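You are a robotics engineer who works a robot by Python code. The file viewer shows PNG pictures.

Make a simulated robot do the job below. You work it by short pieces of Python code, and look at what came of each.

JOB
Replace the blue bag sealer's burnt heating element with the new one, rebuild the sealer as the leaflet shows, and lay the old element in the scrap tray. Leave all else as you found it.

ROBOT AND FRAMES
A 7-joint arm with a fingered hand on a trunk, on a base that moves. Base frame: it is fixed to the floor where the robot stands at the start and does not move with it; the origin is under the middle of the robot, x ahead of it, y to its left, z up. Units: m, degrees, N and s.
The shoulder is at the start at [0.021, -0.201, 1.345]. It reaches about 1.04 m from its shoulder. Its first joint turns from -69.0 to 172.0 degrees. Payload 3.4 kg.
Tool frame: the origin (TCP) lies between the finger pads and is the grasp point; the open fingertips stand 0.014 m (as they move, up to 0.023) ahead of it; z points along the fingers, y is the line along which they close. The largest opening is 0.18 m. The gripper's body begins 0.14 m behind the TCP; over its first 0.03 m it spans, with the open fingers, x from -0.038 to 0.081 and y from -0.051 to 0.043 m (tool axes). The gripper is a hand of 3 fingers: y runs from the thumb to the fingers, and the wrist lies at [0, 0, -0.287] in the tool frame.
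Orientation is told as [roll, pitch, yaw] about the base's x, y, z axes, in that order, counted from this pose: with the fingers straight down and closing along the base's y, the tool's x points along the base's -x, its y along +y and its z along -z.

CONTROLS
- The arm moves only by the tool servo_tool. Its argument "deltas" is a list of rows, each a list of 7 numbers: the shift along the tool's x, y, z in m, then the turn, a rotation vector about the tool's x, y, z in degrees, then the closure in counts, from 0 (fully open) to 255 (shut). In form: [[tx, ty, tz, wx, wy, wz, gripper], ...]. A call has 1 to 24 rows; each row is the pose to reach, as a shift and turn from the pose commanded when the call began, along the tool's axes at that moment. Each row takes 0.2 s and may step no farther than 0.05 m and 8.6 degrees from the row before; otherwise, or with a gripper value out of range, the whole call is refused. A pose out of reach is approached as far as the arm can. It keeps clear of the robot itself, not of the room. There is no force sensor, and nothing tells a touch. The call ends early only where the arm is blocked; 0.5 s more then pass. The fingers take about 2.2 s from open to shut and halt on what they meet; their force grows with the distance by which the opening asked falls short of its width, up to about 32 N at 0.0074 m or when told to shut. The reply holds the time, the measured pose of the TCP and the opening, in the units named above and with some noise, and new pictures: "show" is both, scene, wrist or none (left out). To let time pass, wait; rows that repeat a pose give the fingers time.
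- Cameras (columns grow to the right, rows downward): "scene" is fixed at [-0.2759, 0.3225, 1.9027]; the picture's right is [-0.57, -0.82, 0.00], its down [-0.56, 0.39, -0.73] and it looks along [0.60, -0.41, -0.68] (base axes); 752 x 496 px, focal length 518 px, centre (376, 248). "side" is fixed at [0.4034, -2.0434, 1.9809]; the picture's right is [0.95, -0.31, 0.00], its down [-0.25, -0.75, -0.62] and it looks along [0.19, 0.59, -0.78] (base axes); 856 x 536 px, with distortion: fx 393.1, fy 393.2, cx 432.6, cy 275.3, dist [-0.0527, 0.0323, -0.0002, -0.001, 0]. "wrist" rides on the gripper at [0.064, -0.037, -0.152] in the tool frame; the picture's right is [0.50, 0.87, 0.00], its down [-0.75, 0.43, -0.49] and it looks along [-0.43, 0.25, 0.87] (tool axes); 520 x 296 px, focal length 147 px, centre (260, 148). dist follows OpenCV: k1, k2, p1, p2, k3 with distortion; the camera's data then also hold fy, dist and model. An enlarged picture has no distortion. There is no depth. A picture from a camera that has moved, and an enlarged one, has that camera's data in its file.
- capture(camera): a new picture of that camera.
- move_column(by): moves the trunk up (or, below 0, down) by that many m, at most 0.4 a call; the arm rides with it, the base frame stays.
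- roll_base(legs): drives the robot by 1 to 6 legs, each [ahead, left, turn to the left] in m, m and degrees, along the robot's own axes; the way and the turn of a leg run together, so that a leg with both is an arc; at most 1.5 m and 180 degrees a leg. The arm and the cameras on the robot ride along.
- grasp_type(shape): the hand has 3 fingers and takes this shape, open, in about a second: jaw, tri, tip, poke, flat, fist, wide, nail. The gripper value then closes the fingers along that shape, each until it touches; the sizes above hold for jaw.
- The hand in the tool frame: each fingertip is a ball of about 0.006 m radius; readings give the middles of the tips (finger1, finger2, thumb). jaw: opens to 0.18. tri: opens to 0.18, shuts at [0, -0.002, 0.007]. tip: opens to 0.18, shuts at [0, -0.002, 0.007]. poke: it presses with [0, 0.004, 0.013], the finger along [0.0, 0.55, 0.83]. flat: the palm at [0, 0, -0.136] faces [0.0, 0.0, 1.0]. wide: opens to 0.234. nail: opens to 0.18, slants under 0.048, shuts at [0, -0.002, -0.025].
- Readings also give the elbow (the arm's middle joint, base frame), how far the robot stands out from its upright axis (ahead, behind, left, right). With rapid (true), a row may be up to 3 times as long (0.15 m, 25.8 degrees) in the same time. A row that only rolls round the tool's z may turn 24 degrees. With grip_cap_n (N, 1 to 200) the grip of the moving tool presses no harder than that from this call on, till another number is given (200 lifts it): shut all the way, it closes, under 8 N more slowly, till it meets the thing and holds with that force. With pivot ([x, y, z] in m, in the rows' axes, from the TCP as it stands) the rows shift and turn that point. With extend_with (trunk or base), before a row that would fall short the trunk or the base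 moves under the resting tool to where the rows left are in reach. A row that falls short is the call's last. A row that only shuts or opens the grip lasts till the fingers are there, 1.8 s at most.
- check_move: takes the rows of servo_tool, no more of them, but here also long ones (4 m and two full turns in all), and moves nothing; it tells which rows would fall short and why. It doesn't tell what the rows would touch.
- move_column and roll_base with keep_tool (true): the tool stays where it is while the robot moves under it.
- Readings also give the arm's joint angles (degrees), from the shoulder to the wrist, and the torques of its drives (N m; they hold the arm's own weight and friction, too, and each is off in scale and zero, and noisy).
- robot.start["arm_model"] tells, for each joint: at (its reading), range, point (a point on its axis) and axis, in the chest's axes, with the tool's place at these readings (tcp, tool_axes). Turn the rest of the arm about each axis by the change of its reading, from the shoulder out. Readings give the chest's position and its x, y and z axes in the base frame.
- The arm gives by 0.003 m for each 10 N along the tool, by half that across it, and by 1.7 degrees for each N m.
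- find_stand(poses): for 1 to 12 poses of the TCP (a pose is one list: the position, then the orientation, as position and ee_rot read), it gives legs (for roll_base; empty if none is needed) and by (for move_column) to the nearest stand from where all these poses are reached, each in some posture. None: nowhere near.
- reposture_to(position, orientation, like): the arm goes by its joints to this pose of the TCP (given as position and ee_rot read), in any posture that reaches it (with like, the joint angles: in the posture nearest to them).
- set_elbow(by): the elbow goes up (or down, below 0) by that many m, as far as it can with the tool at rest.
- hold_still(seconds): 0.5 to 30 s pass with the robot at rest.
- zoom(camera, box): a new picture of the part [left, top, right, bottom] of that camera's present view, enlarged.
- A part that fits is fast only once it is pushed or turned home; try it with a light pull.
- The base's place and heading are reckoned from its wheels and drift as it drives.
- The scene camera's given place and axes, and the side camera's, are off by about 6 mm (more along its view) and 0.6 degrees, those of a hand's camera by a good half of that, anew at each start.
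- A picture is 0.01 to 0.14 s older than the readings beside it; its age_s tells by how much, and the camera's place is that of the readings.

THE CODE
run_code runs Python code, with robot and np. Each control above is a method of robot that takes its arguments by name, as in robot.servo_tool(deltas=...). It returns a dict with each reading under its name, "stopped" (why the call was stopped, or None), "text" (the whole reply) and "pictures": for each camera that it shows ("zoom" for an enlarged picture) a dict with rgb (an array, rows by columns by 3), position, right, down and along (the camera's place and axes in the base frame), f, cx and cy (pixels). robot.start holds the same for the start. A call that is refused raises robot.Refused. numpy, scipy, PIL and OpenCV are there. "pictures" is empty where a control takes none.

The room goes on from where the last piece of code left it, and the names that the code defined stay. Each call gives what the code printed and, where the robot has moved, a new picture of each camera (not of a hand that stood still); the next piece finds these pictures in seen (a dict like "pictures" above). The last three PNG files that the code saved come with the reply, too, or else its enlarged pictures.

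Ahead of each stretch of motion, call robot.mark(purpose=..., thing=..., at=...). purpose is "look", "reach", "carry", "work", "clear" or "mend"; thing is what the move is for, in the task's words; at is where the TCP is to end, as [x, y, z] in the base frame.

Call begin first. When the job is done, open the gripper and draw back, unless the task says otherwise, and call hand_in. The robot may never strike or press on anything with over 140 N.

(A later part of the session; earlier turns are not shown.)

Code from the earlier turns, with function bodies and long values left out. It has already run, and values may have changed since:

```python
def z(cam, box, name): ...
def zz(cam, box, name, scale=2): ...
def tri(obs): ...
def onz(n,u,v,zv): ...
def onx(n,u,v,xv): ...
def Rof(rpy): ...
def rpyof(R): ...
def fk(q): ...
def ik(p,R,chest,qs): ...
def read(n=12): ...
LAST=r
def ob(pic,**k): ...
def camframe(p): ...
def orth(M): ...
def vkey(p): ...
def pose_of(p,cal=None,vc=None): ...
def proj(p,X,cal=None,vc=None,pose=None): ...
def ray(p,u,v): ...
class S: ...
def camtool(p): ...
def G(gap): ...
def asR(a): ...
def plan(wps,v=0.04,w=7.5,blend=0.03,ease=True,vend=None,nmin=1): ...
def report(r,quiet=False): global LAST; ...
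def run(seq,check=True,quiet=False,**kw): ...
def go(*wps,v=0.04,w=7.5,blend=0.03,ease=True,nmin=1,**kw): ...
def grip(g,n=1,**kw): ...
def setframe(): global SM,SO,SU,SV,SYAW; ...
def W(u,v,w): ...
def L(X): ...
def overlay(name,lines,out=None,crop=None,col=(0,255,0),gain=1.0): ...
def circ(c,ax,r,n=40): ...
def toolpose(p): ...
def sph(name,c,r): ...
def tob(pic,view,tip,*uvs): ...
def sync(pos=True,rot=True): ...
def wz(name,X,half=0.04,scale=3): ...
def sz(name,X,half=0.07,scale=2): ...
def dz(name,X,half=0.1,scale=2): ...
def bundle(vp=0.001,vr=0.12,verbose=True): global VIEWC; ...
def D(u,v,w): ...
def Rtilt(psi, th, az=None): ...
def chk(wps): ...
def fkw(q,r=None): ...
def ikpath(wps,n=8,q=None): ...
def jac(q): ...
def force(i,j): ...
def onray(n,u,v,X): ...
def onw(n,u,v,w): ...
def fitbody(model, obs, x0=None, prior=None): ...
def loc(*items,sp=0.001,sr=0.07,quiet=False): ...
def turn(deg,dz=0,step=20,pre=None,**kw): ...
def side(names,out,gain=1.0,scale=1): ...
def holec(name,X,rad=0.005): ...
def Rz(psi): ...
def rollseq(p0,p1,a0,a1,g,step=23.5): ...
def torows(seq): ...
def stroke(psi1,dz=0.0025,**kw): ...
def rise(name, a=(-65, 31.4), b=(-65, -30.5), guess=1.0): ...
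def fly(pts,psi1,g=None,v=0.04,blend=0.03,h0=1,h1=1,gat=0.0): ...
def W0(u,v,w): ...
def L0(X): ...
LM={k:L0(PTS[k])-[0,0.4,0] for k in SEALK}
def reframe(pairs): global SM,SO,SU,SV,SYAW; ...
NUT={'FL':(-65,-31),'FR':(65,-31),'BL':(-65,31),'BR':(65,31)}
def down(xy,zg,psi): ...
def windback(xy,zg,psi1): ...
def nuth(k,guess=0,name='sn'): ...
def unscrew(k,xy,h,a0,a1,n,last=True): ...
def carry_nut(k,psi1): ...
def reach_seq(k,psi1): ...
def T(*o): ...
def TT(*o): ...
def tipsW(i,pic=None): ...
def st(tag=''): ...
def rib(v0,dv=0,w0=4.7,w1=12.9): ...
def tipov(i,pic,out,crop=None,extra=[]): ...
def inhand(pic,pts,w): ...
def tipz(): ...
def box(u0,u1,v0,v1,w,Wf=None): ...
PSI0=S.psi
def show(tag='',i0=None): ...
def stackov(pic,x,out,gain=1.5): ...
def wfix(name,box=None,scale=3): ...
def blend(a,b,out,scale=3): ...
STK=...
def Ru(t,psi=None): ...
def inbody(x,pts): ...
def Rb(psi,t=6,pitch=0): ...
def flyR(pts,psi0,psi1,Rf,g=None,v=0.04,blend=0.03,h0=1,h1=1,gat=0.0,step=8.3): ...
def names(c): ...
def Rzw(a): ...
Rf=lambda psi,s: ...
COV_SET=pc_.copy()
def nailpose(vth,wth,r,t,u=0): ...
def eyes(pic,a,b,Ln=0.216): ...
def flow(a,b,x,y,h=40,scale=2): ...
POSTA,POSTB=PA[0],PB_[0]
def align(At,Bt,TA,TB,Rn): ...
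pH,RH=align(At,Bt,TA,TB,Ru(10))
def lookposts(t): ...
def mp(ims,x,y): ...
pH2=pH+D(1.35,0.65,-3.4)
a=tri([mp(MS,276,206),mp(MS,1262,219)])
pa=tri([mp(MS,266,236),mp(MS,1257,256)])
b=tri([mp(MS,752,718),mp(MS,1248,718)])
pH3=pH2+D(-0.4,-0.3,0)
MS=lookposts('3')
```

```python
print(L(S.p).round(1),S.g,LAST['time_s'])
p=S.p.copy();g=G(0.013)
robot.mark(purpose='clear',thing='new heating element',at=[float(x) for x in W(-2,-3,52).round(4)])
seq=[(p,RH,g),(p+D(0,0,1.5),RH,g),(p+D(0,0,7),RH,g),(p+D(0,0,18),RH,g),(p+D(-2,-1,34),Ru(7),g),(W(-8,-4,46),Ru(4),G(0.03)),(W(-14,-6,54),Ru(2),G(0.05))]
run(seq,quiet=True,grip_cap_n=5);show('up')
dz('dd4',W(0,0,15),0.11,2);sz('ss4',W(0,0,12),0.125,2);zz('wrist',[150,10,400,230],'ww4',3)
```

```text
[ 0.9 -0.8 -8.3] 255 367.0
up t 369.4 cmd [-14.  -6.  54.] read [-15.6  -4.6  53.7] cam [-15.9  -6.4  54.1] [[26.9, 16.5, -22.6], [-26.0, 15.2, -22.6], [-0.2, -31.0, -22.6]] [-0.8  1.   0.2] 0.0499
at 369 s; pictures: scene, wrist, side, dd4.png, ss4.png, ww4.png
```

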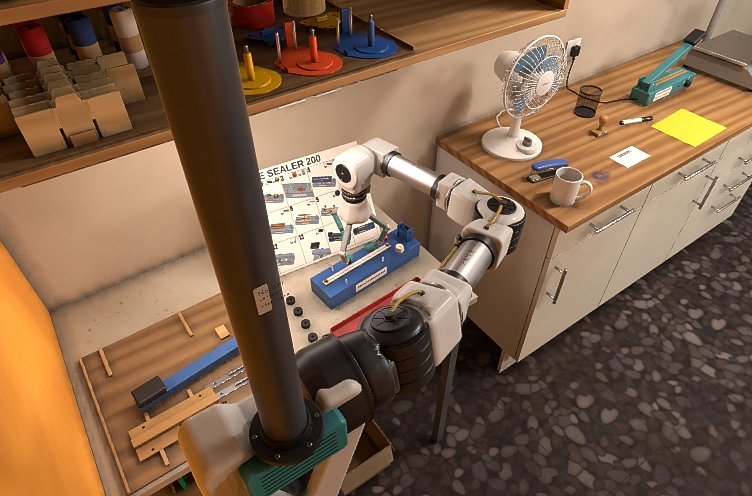

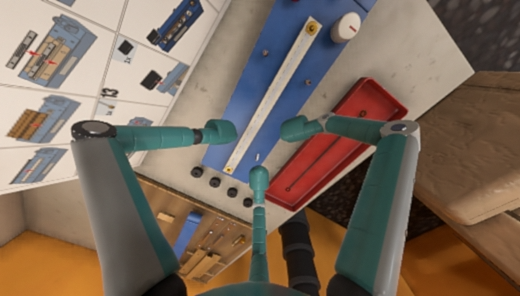

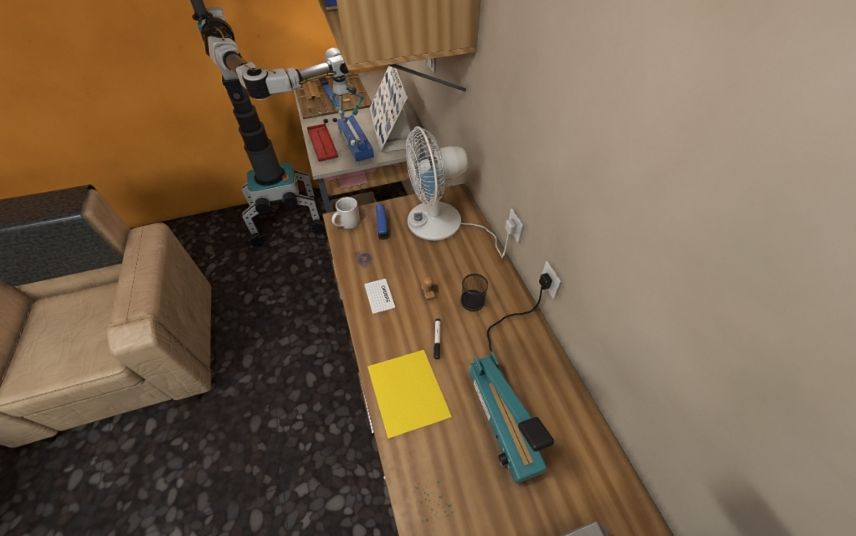

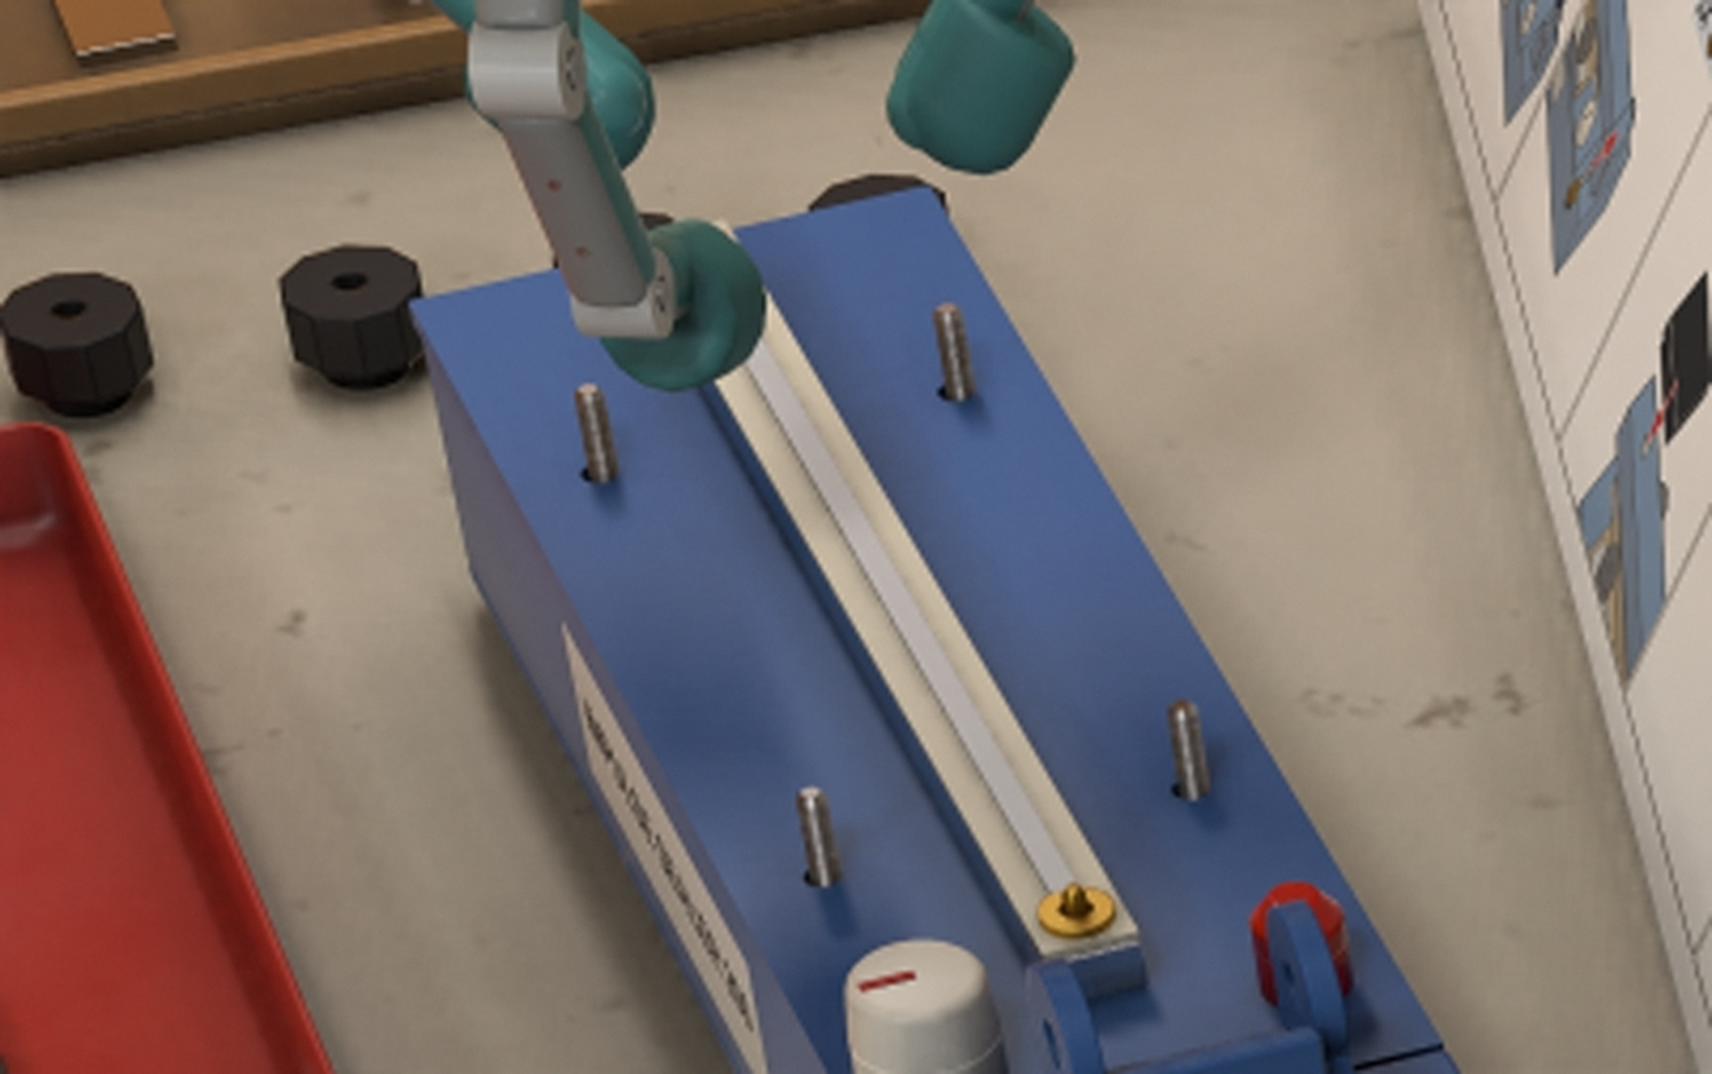

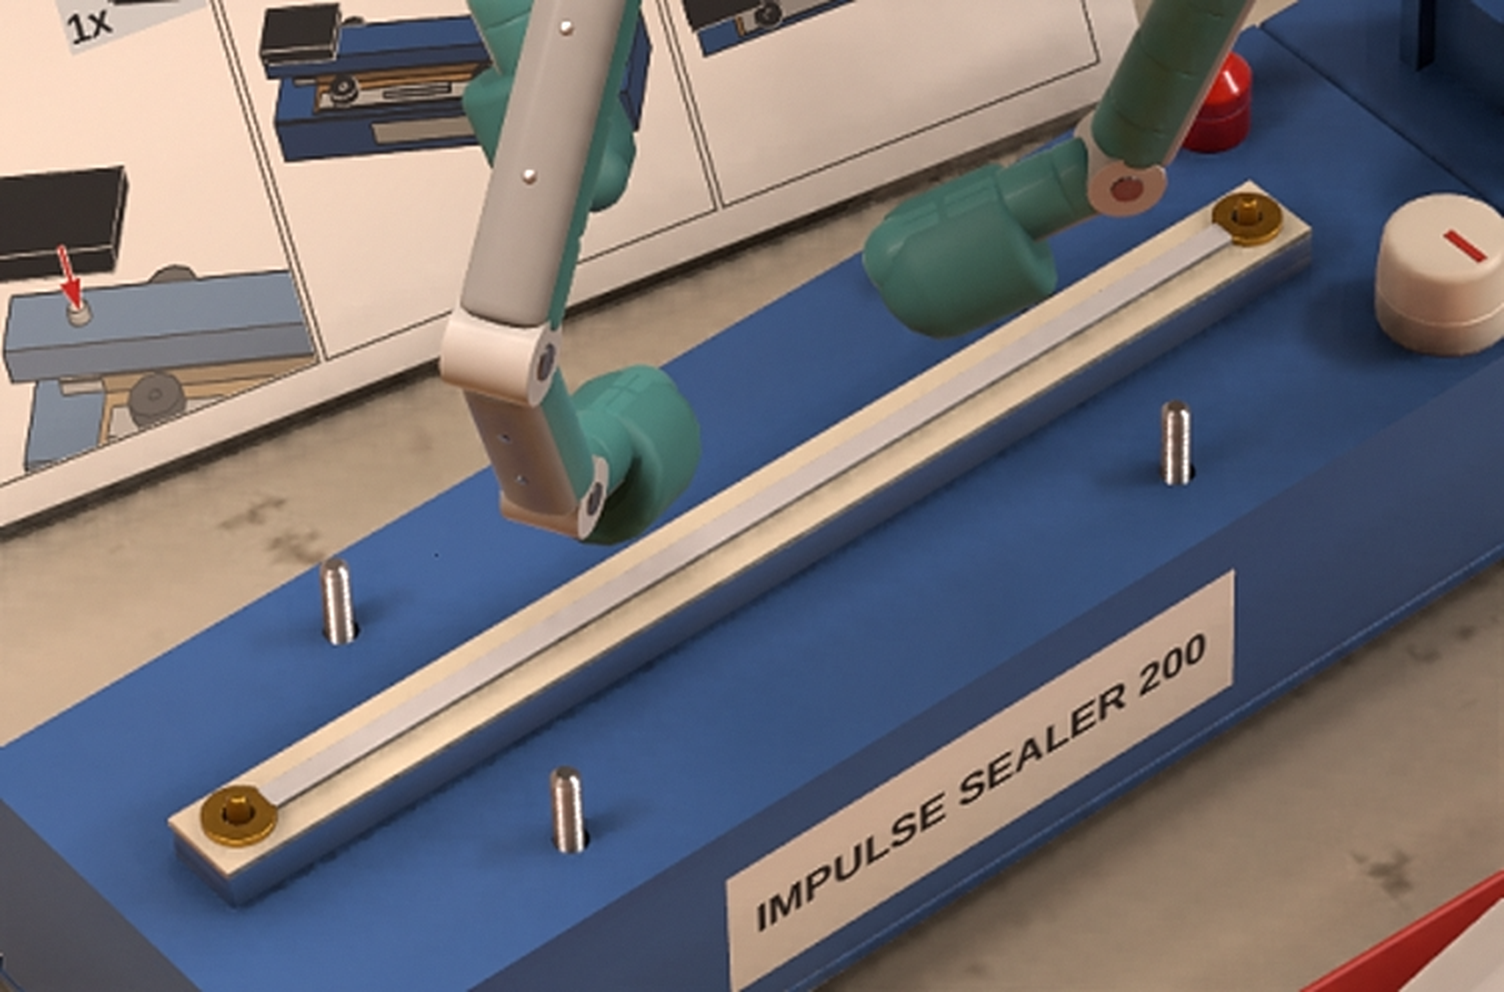

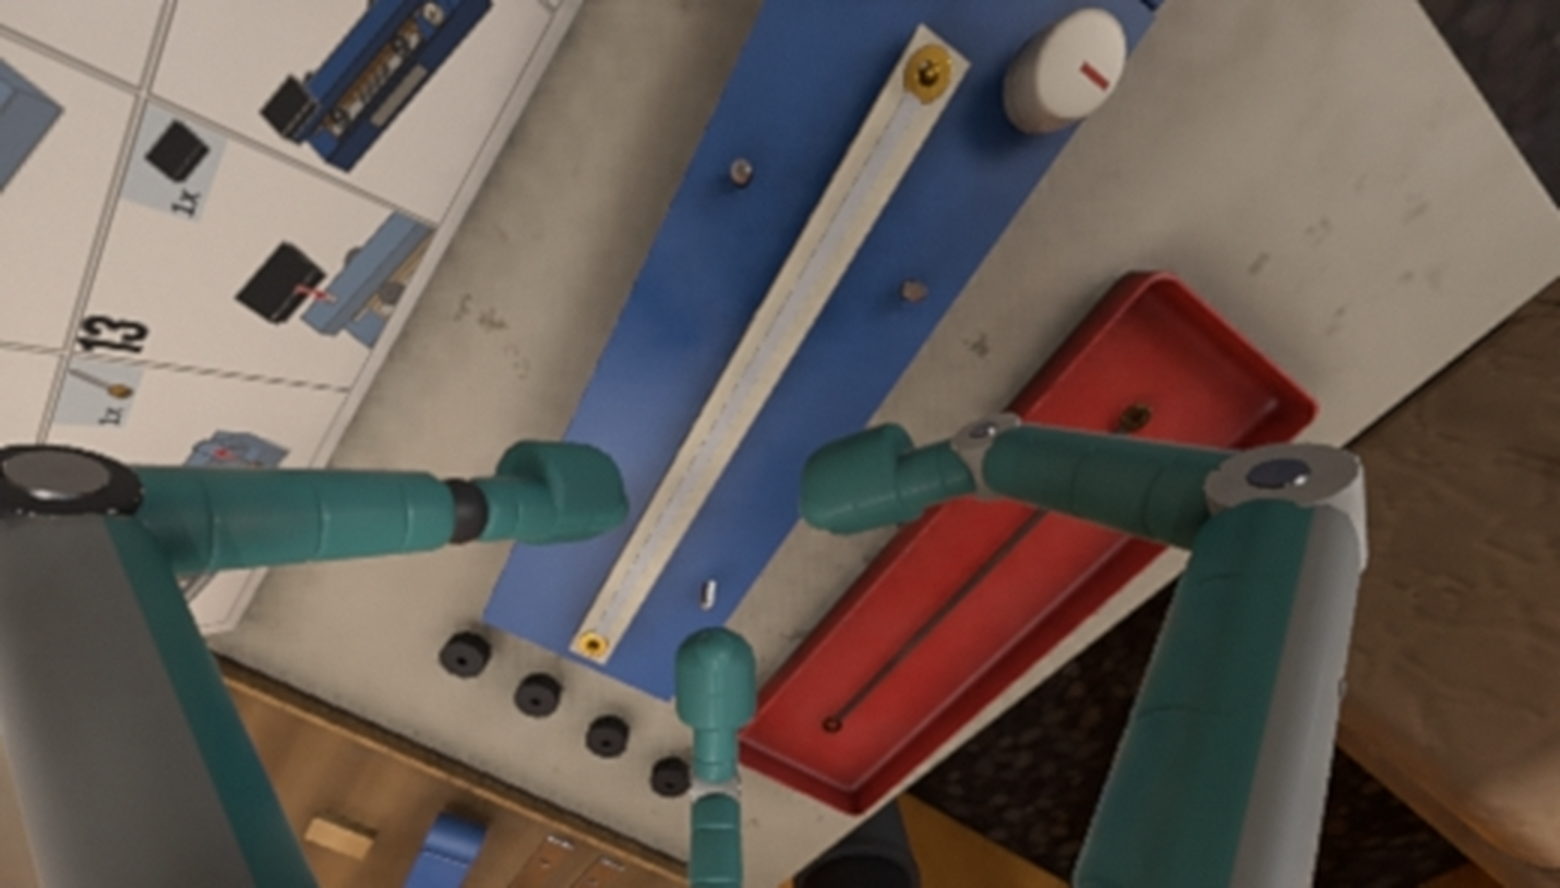

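```python
dz('dc5',COV_SET,0.12,2);sz('sc5',COV_SET,0.13,2)
print(LM if 'LM' in globals() else None);print(NUT)
```

```text
{'nFL': array([-64.9659, -30.8224,  21.077 ]), 'nFR': array([ 64.9659, -30.9776,  21.0397]), 'nBL': array([-64.99 ,  31.1  ,  20.944]), 'nBR': array([65.0152, 30.9385, 21.3594]), 'cFLt': array([-129.7691,  -45.5584,    0.0123]), 'cBLt': array([-129.7   ,   46.0053,   -0.1542]), 'cFLb': array([-129.1517,  -45.1536,  -50.2337]), 'labLt': array([-45.1687, -46.0221, -11.2858]), 'labLb': array([-44.9986, -46.2753, -39.4073]), 'labRt': array([ 65.1317, -45.9614, -11.6598]), 'labRb': array([ 64.8967, -46.3063, -39.4518]), 'cFRt': array([194.273 , -45.2411,  -0.0123]), 'cFRb': array([194.2507, -45.4611, -50.772 ]), 'seamt': array([150.4524, -45.7004,   0.3021]), 'dialm': array([125.8889, -35.4462,  18.832 ]), 'hole': array([174.7137, -22.0792,  33.4648]), 'covFL': array([-94.7217, -40.9808,   1.925 ]), 'covFR': array([ 94.7658, -41.1428,   1.6856]), 'covBR': array([94.8989, 40.8831,  1.2142]), 'covBL': array([-94.9393,  41.0597,   1.212 ])}
{'FL': (-65, -31), 'FR': (65, -31), 'BL': (-65, 31), 'BR': (65, 31)}
at 369 s; pictures: dc5.png, sc5.png
```

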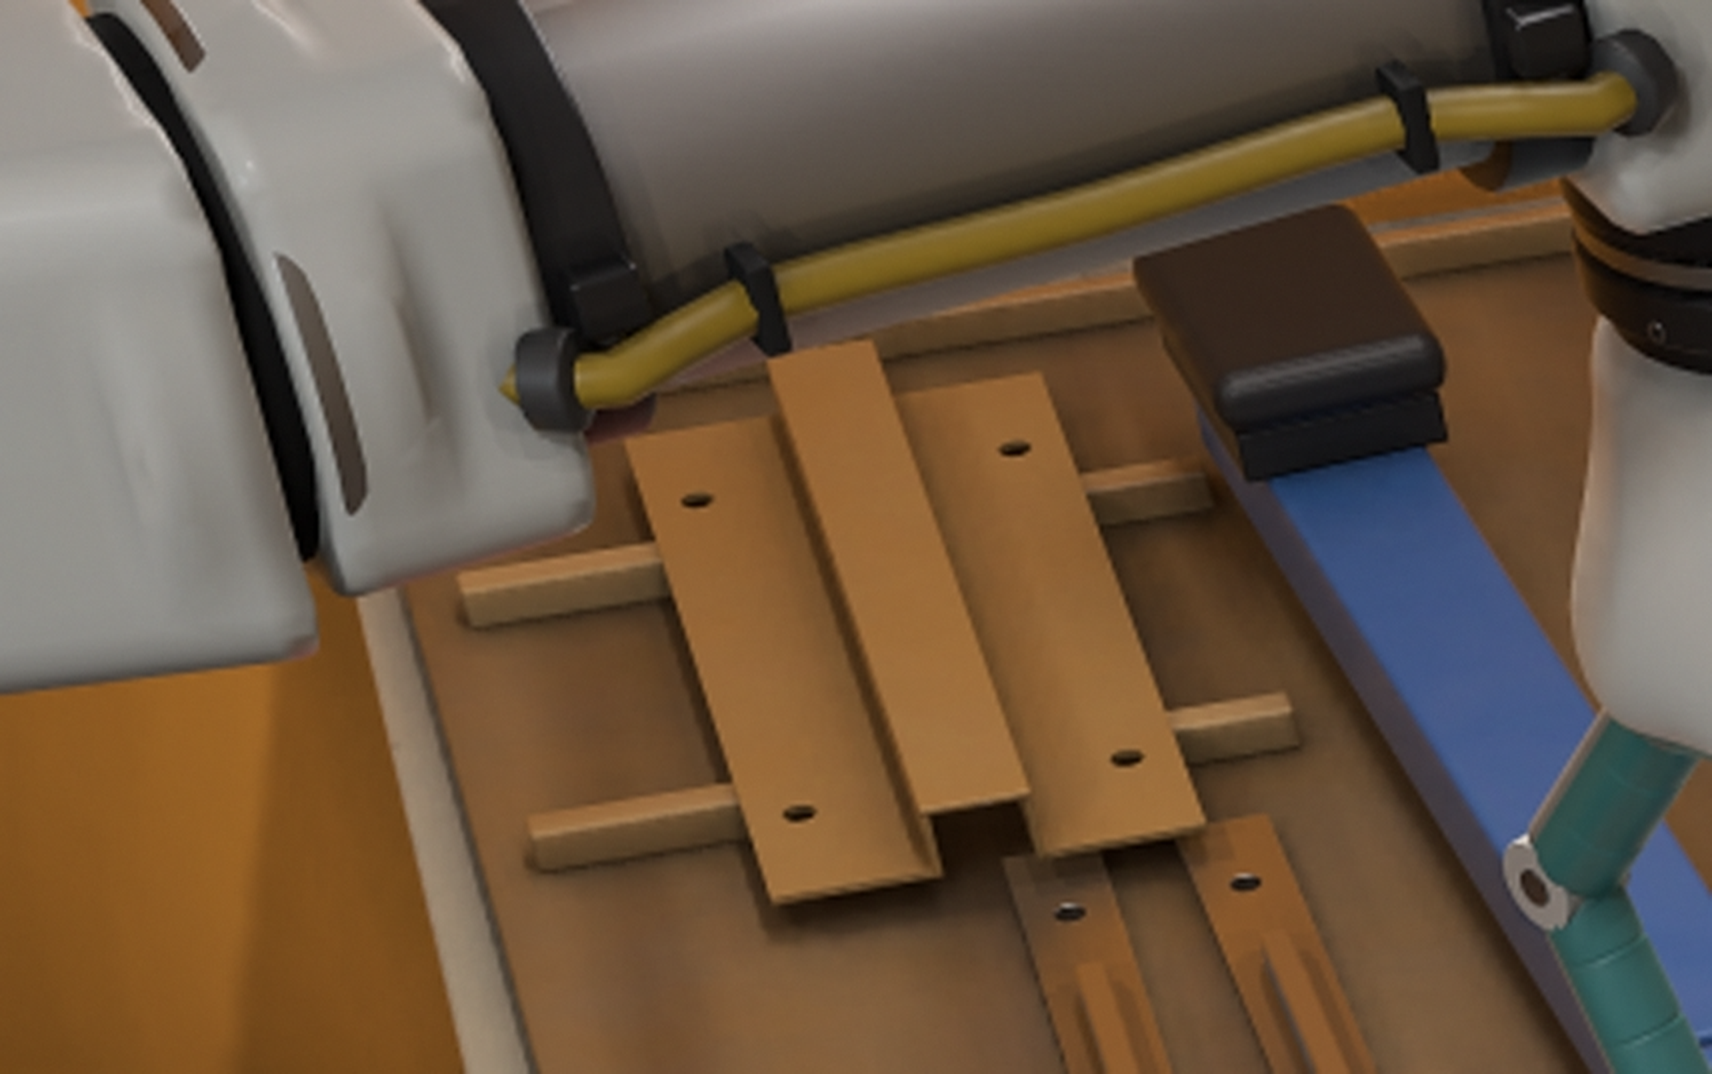

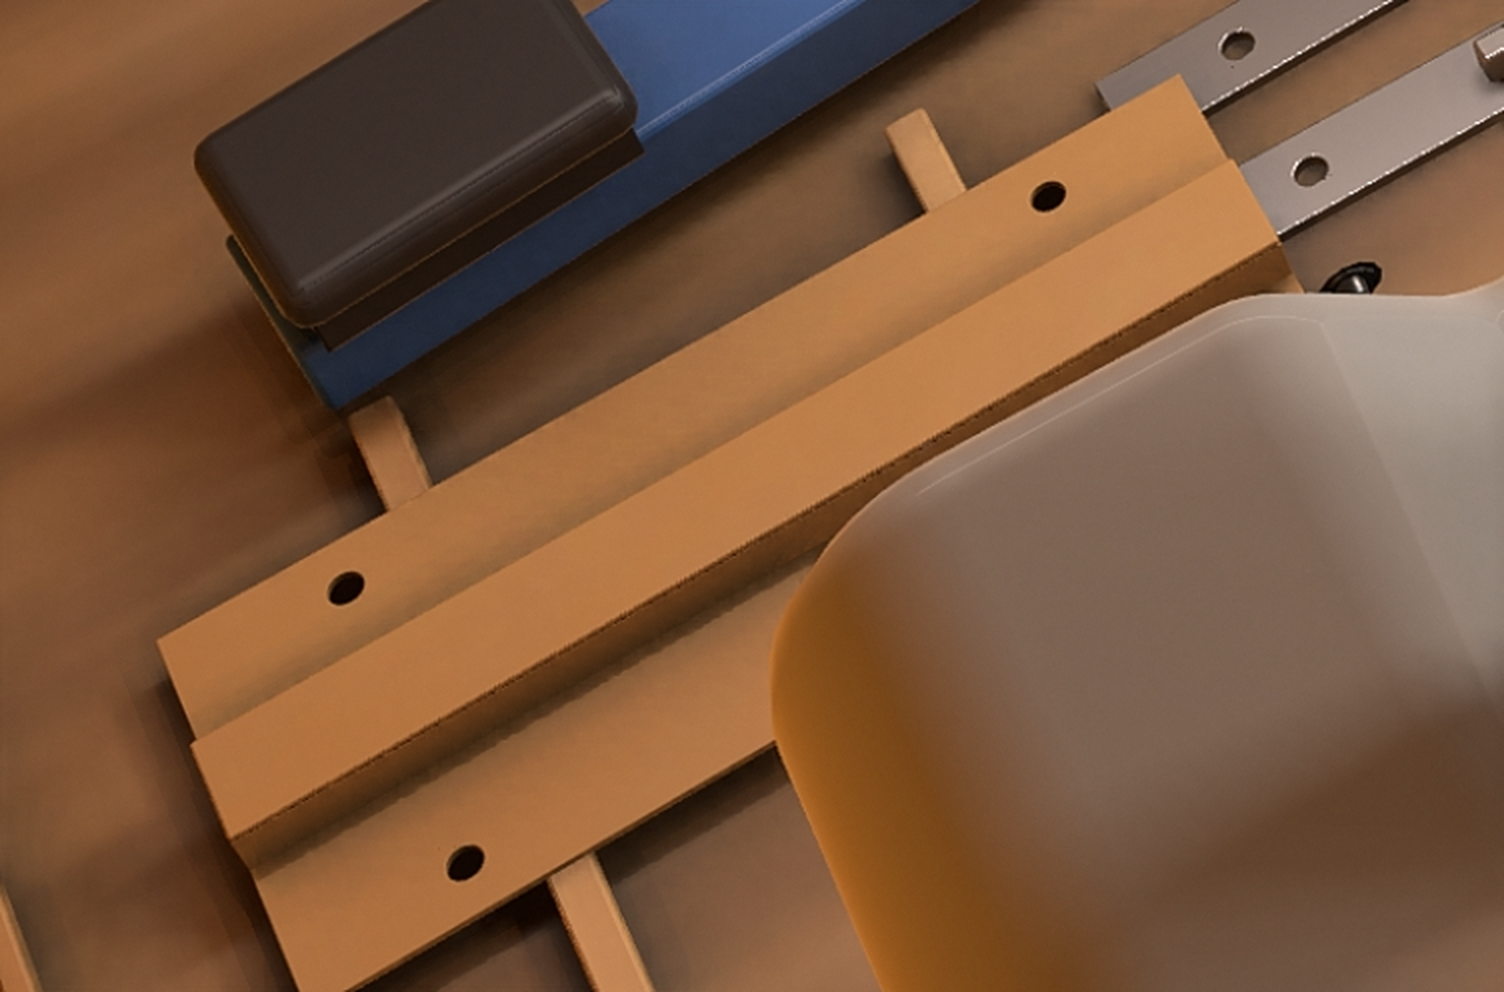

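```python
COV=dict(STK);COV.update({'hBL':(-65,31,1.6),'hBR':(65,31,1.6),'hFL':(-65,-31,1.6),'hFR':(65,-31,1.6)})
xc=fitbody(COV,[('sc5','hBL',346,587),('sc5','hBR',1048,196),('sc5','hFL',465,862),('dc5','hBL',1015,448),('dc5','hBR',1127,757),('dc5','hFL',697,499),('dc5','hFR',799,812),('wc4','hBR',790,170),('wc4','hFR',975,292),('wc4','hBL',609,536)],x0=list(L(COV_SET))+[0,0,-4])
cc=W(*xc[:3]);cy=PSI0+xc[5];print(cc,cy,'cover-COV_SET',(cc-COV_SET)*1000)
RCV=Rz(cy);pcv=np.array([cc[0]-0.0057+0.002,cc[1]+0.0003,0.8590]);print(pcv)
robot.mark(purpose='reach',thing='cover',at=[float(x) for x in pcv.round(4)])
r=robot.grasp_type(shape='jaw');S.g=0
g=G(0.033)
seq=plan([(np.array([0.50,0.08,0.95]),Rz(93.5),None),(pcv+[0,-0.012,0.06],RCV,None),(pcv+[0,0,0.017],RCV,None)],v=[0.042,0.04,0.02],blend=0.04)
seq=[(p,R,g) for p,R,_ in seq];print(len(seq))
run(seq,quiet=False,grip_cap_n=3);S.psi=cy
I0=len(S.log)-1
wz('wc6',pcv,0.2,3);dz('dc6',COV_SET,0.12,2)
```

```text
fit [-582.51  -88.41  -41.68    0.22    0.05   -4.06] sd [0.2  0.16 0.23 0.38 0.18 0.13] res [ 0.  3.  3.  3.  1.  4.  1. -3. -0. -1.  2. -2.  0. -1. -0. -3. -1. -3. -1. -3.]
[0.4337 0.3621 0.8441] 91.57023068291622 cover-COV_SET [  4.1996  -0.8501 -15.1263]
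[0.43   0.3624 0.859 ]
18
t 374.6 stop None | cmd [0.43   0.3624 0.876 ] [ 0.   0.  91.6] | read-cmd [-2.5  1.  -0.5] cam-cmd [-2.2 -1.2  0.4] [-0.17  0.12  0.15]
  gap 0.0327 tips [[19.8, 11.3, 6.6], [-20.2, 10.9, 7.1], [0.7, -22.8, 7.3]] q [72.2, 10.2, -83.8, 98.6, -108.5, 95.7, 84.8] tq [19.46, -1.25, 9.04, 3.39, 0.89, 0.04, -0.07]
at 375 s; pictures: scene, wrist, side, wc6.png, dc6.png
```

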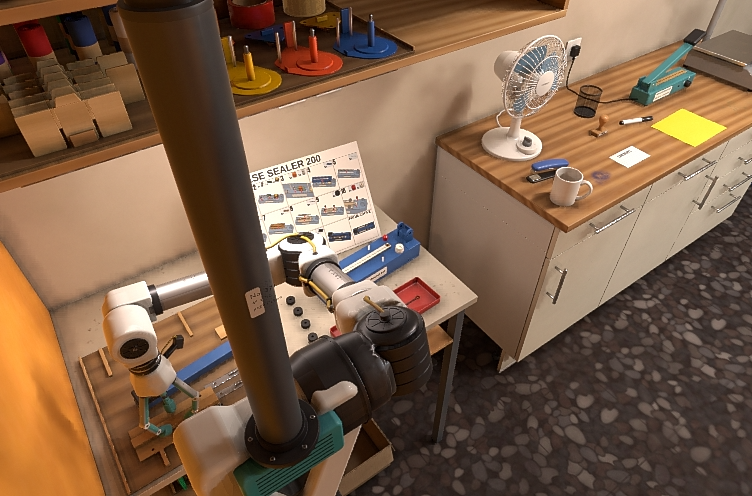

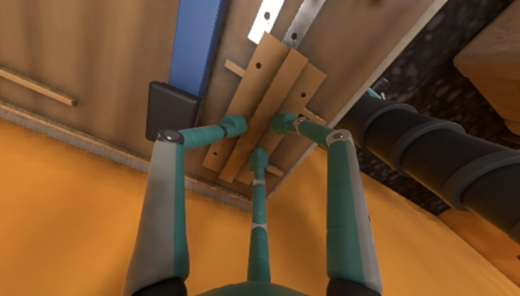

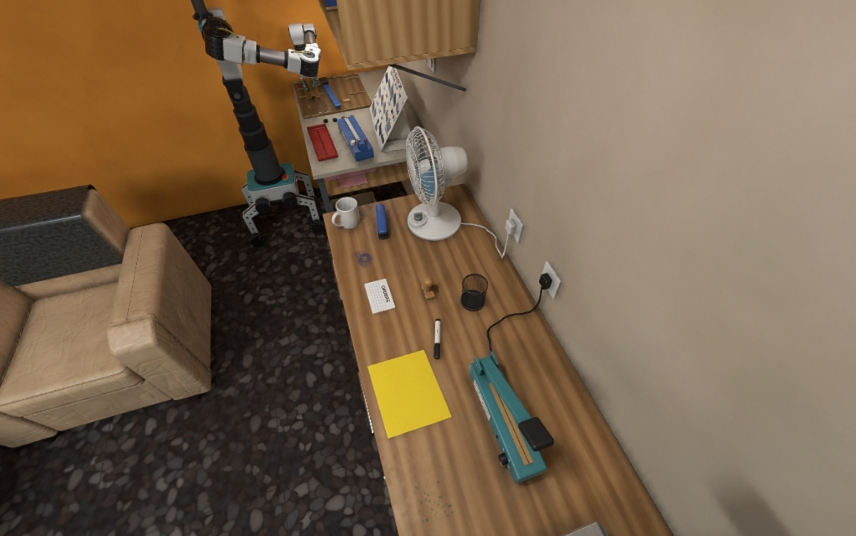

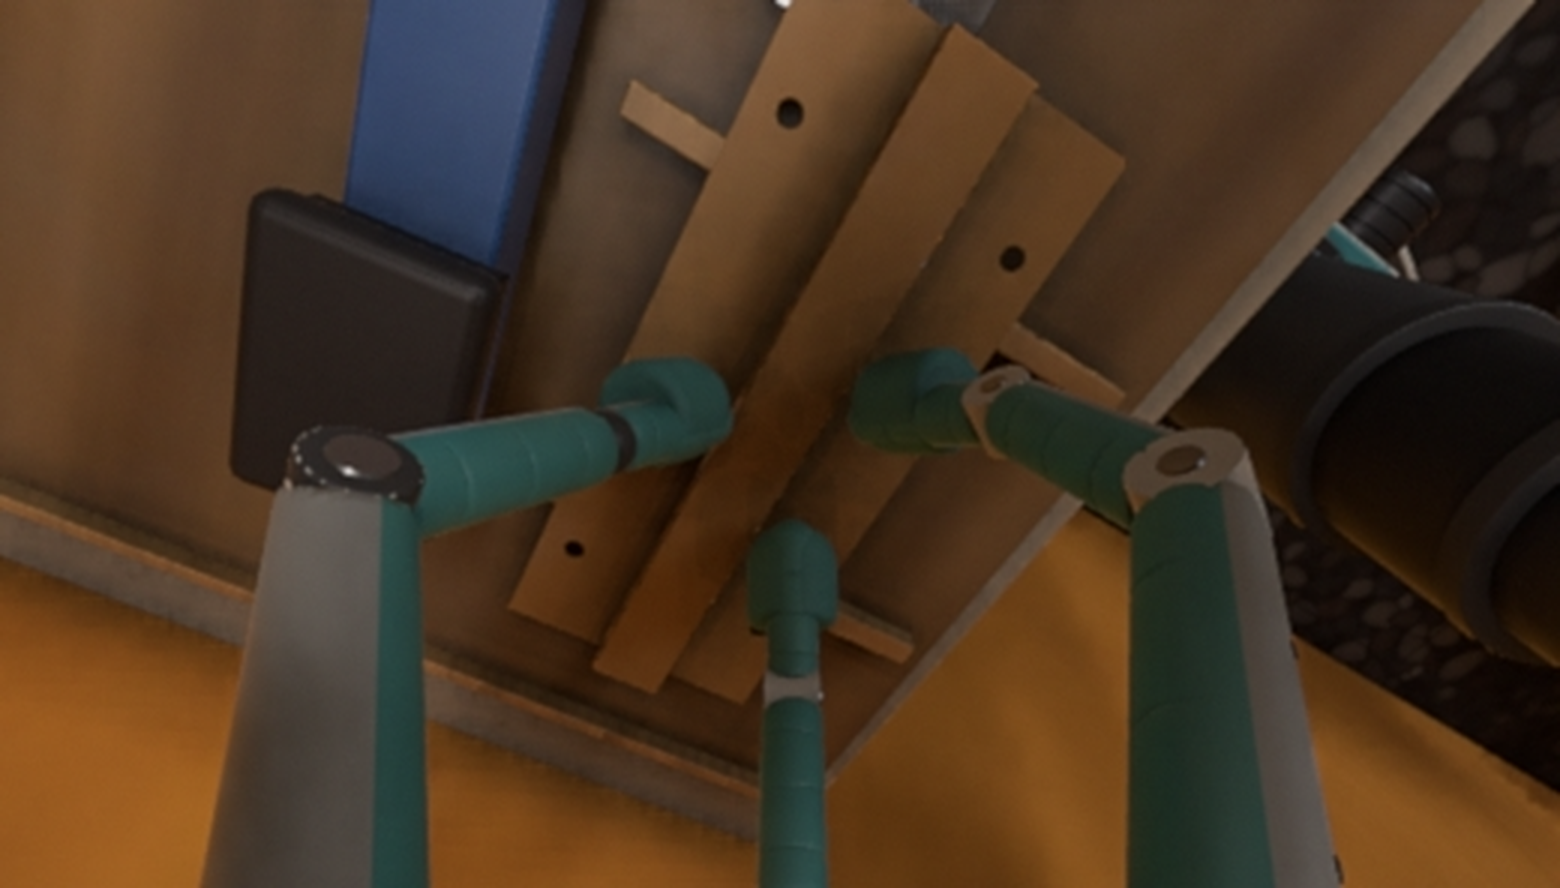

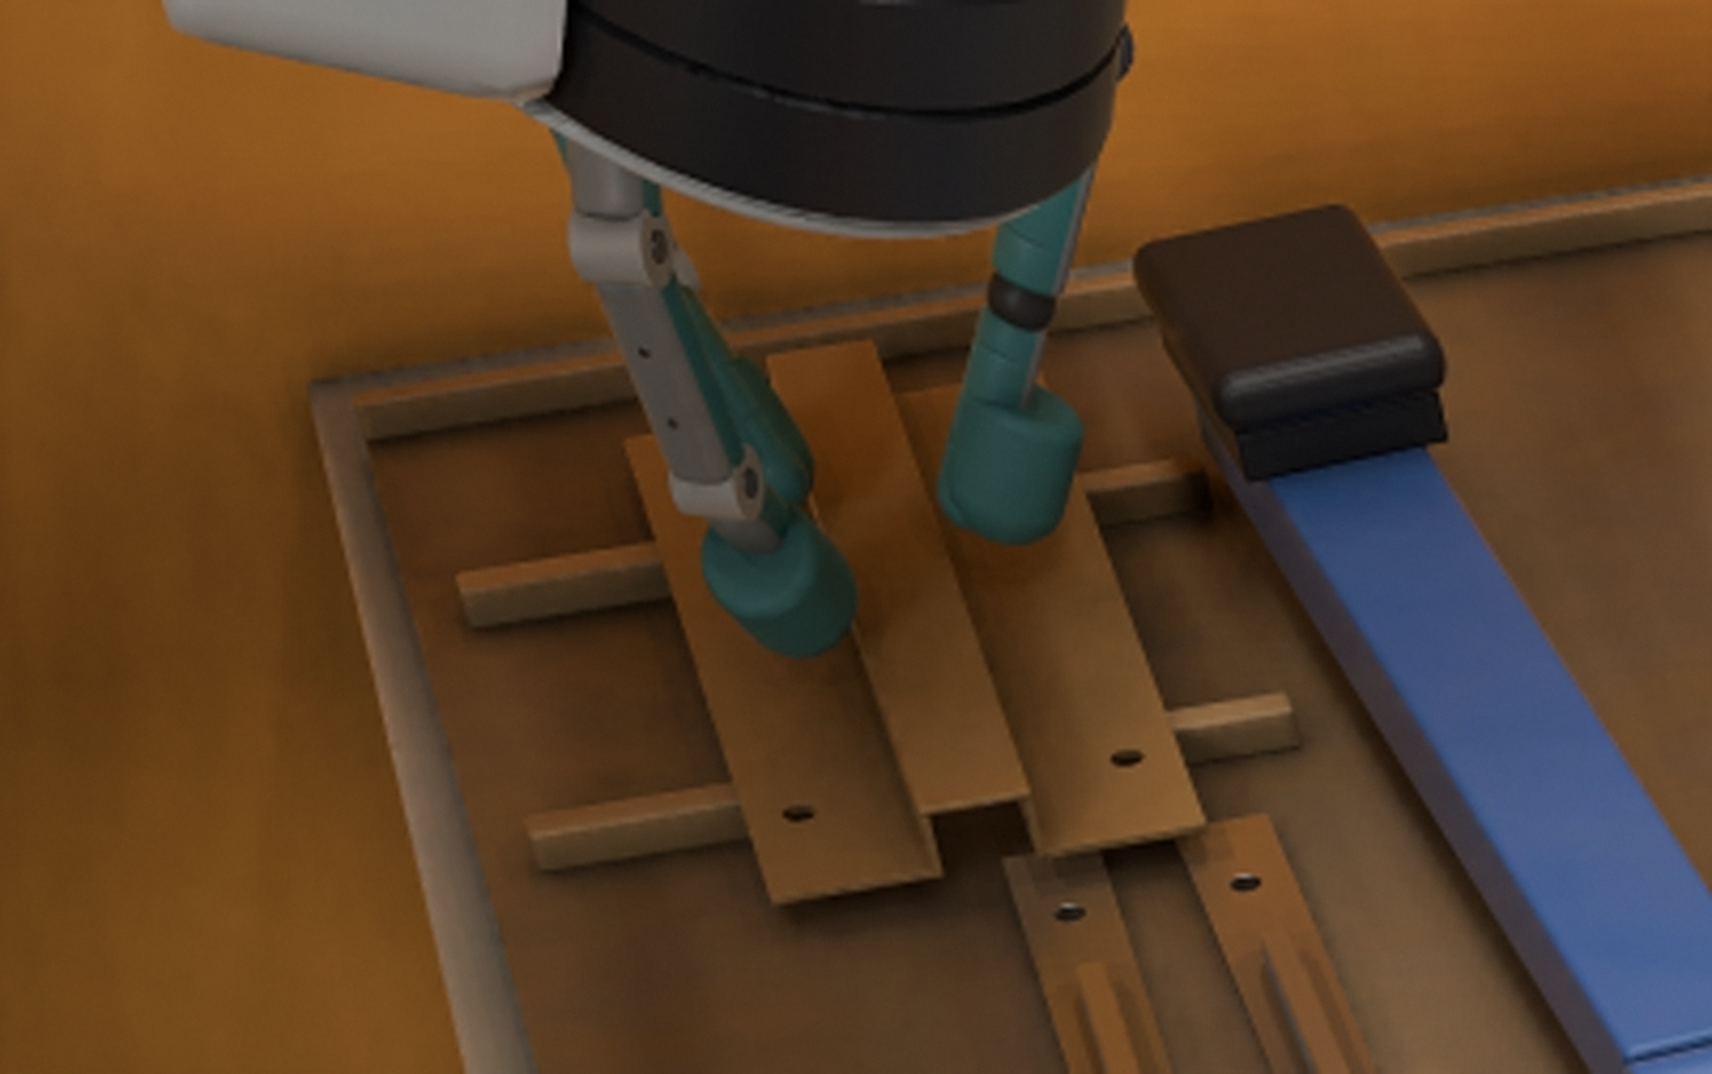

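```python
g=S.g;pcv=np.array([0.4302,0.3630,0.8592])
run([(pcv+[0,0,z],RCV,g) for z in (0.011,0.005,0.0015,0)]+[(pcv,RCV,G(0.025))]*3,quiet=True,grip_cap_n=3)
print(tipz(),force(I0,-1)[0])
robot.mark(purpose='carry',thing='cover',at=[float(x) for x in W(0,-5.5,15.5).round(4)])
g=S.g
run([(pcv+[0,0,z],RCV,g) for z in (0.002,0.005,0.010,0.016)],quiet=False,grip_cap_n=3)
wz('wc7',pcv,0.2,3);dz('dc7',COV_SET,0.12,2);sz('sc7',COV_SET,0.13,2)
```

```text
[[16.2, 9.6, 6.6], [-16.2, 9.9, 7.3], [-0.3, -21.0, 7.3]] [ 0.1 -0.9 -0.9]
t 378.5 stop None | cmd [0.4302 0.363  0.8752] [ 0.   0.  91.6] | read-cmd [-1.5  0.4 -1.2] cam-cmd [-1.8 -0.2 -0.7] [-0.12  0.26  0.09]
  gap 0.0277 tips [[16.3, 8.9, 6.9], [-15.8, 9.3, 7.0], [-0.3, -21.0, 7.3]] q [72.0, 10.1, -83.9, 98.5, -108.6, 95.5, 84.8] tq [19.37, -0.95, 8.91, 3.45, 0.91, 0.01, -0.09]
at 378 s; pictures: scene, wrist, side, wc7.png, dc7.png, sc7.png
```

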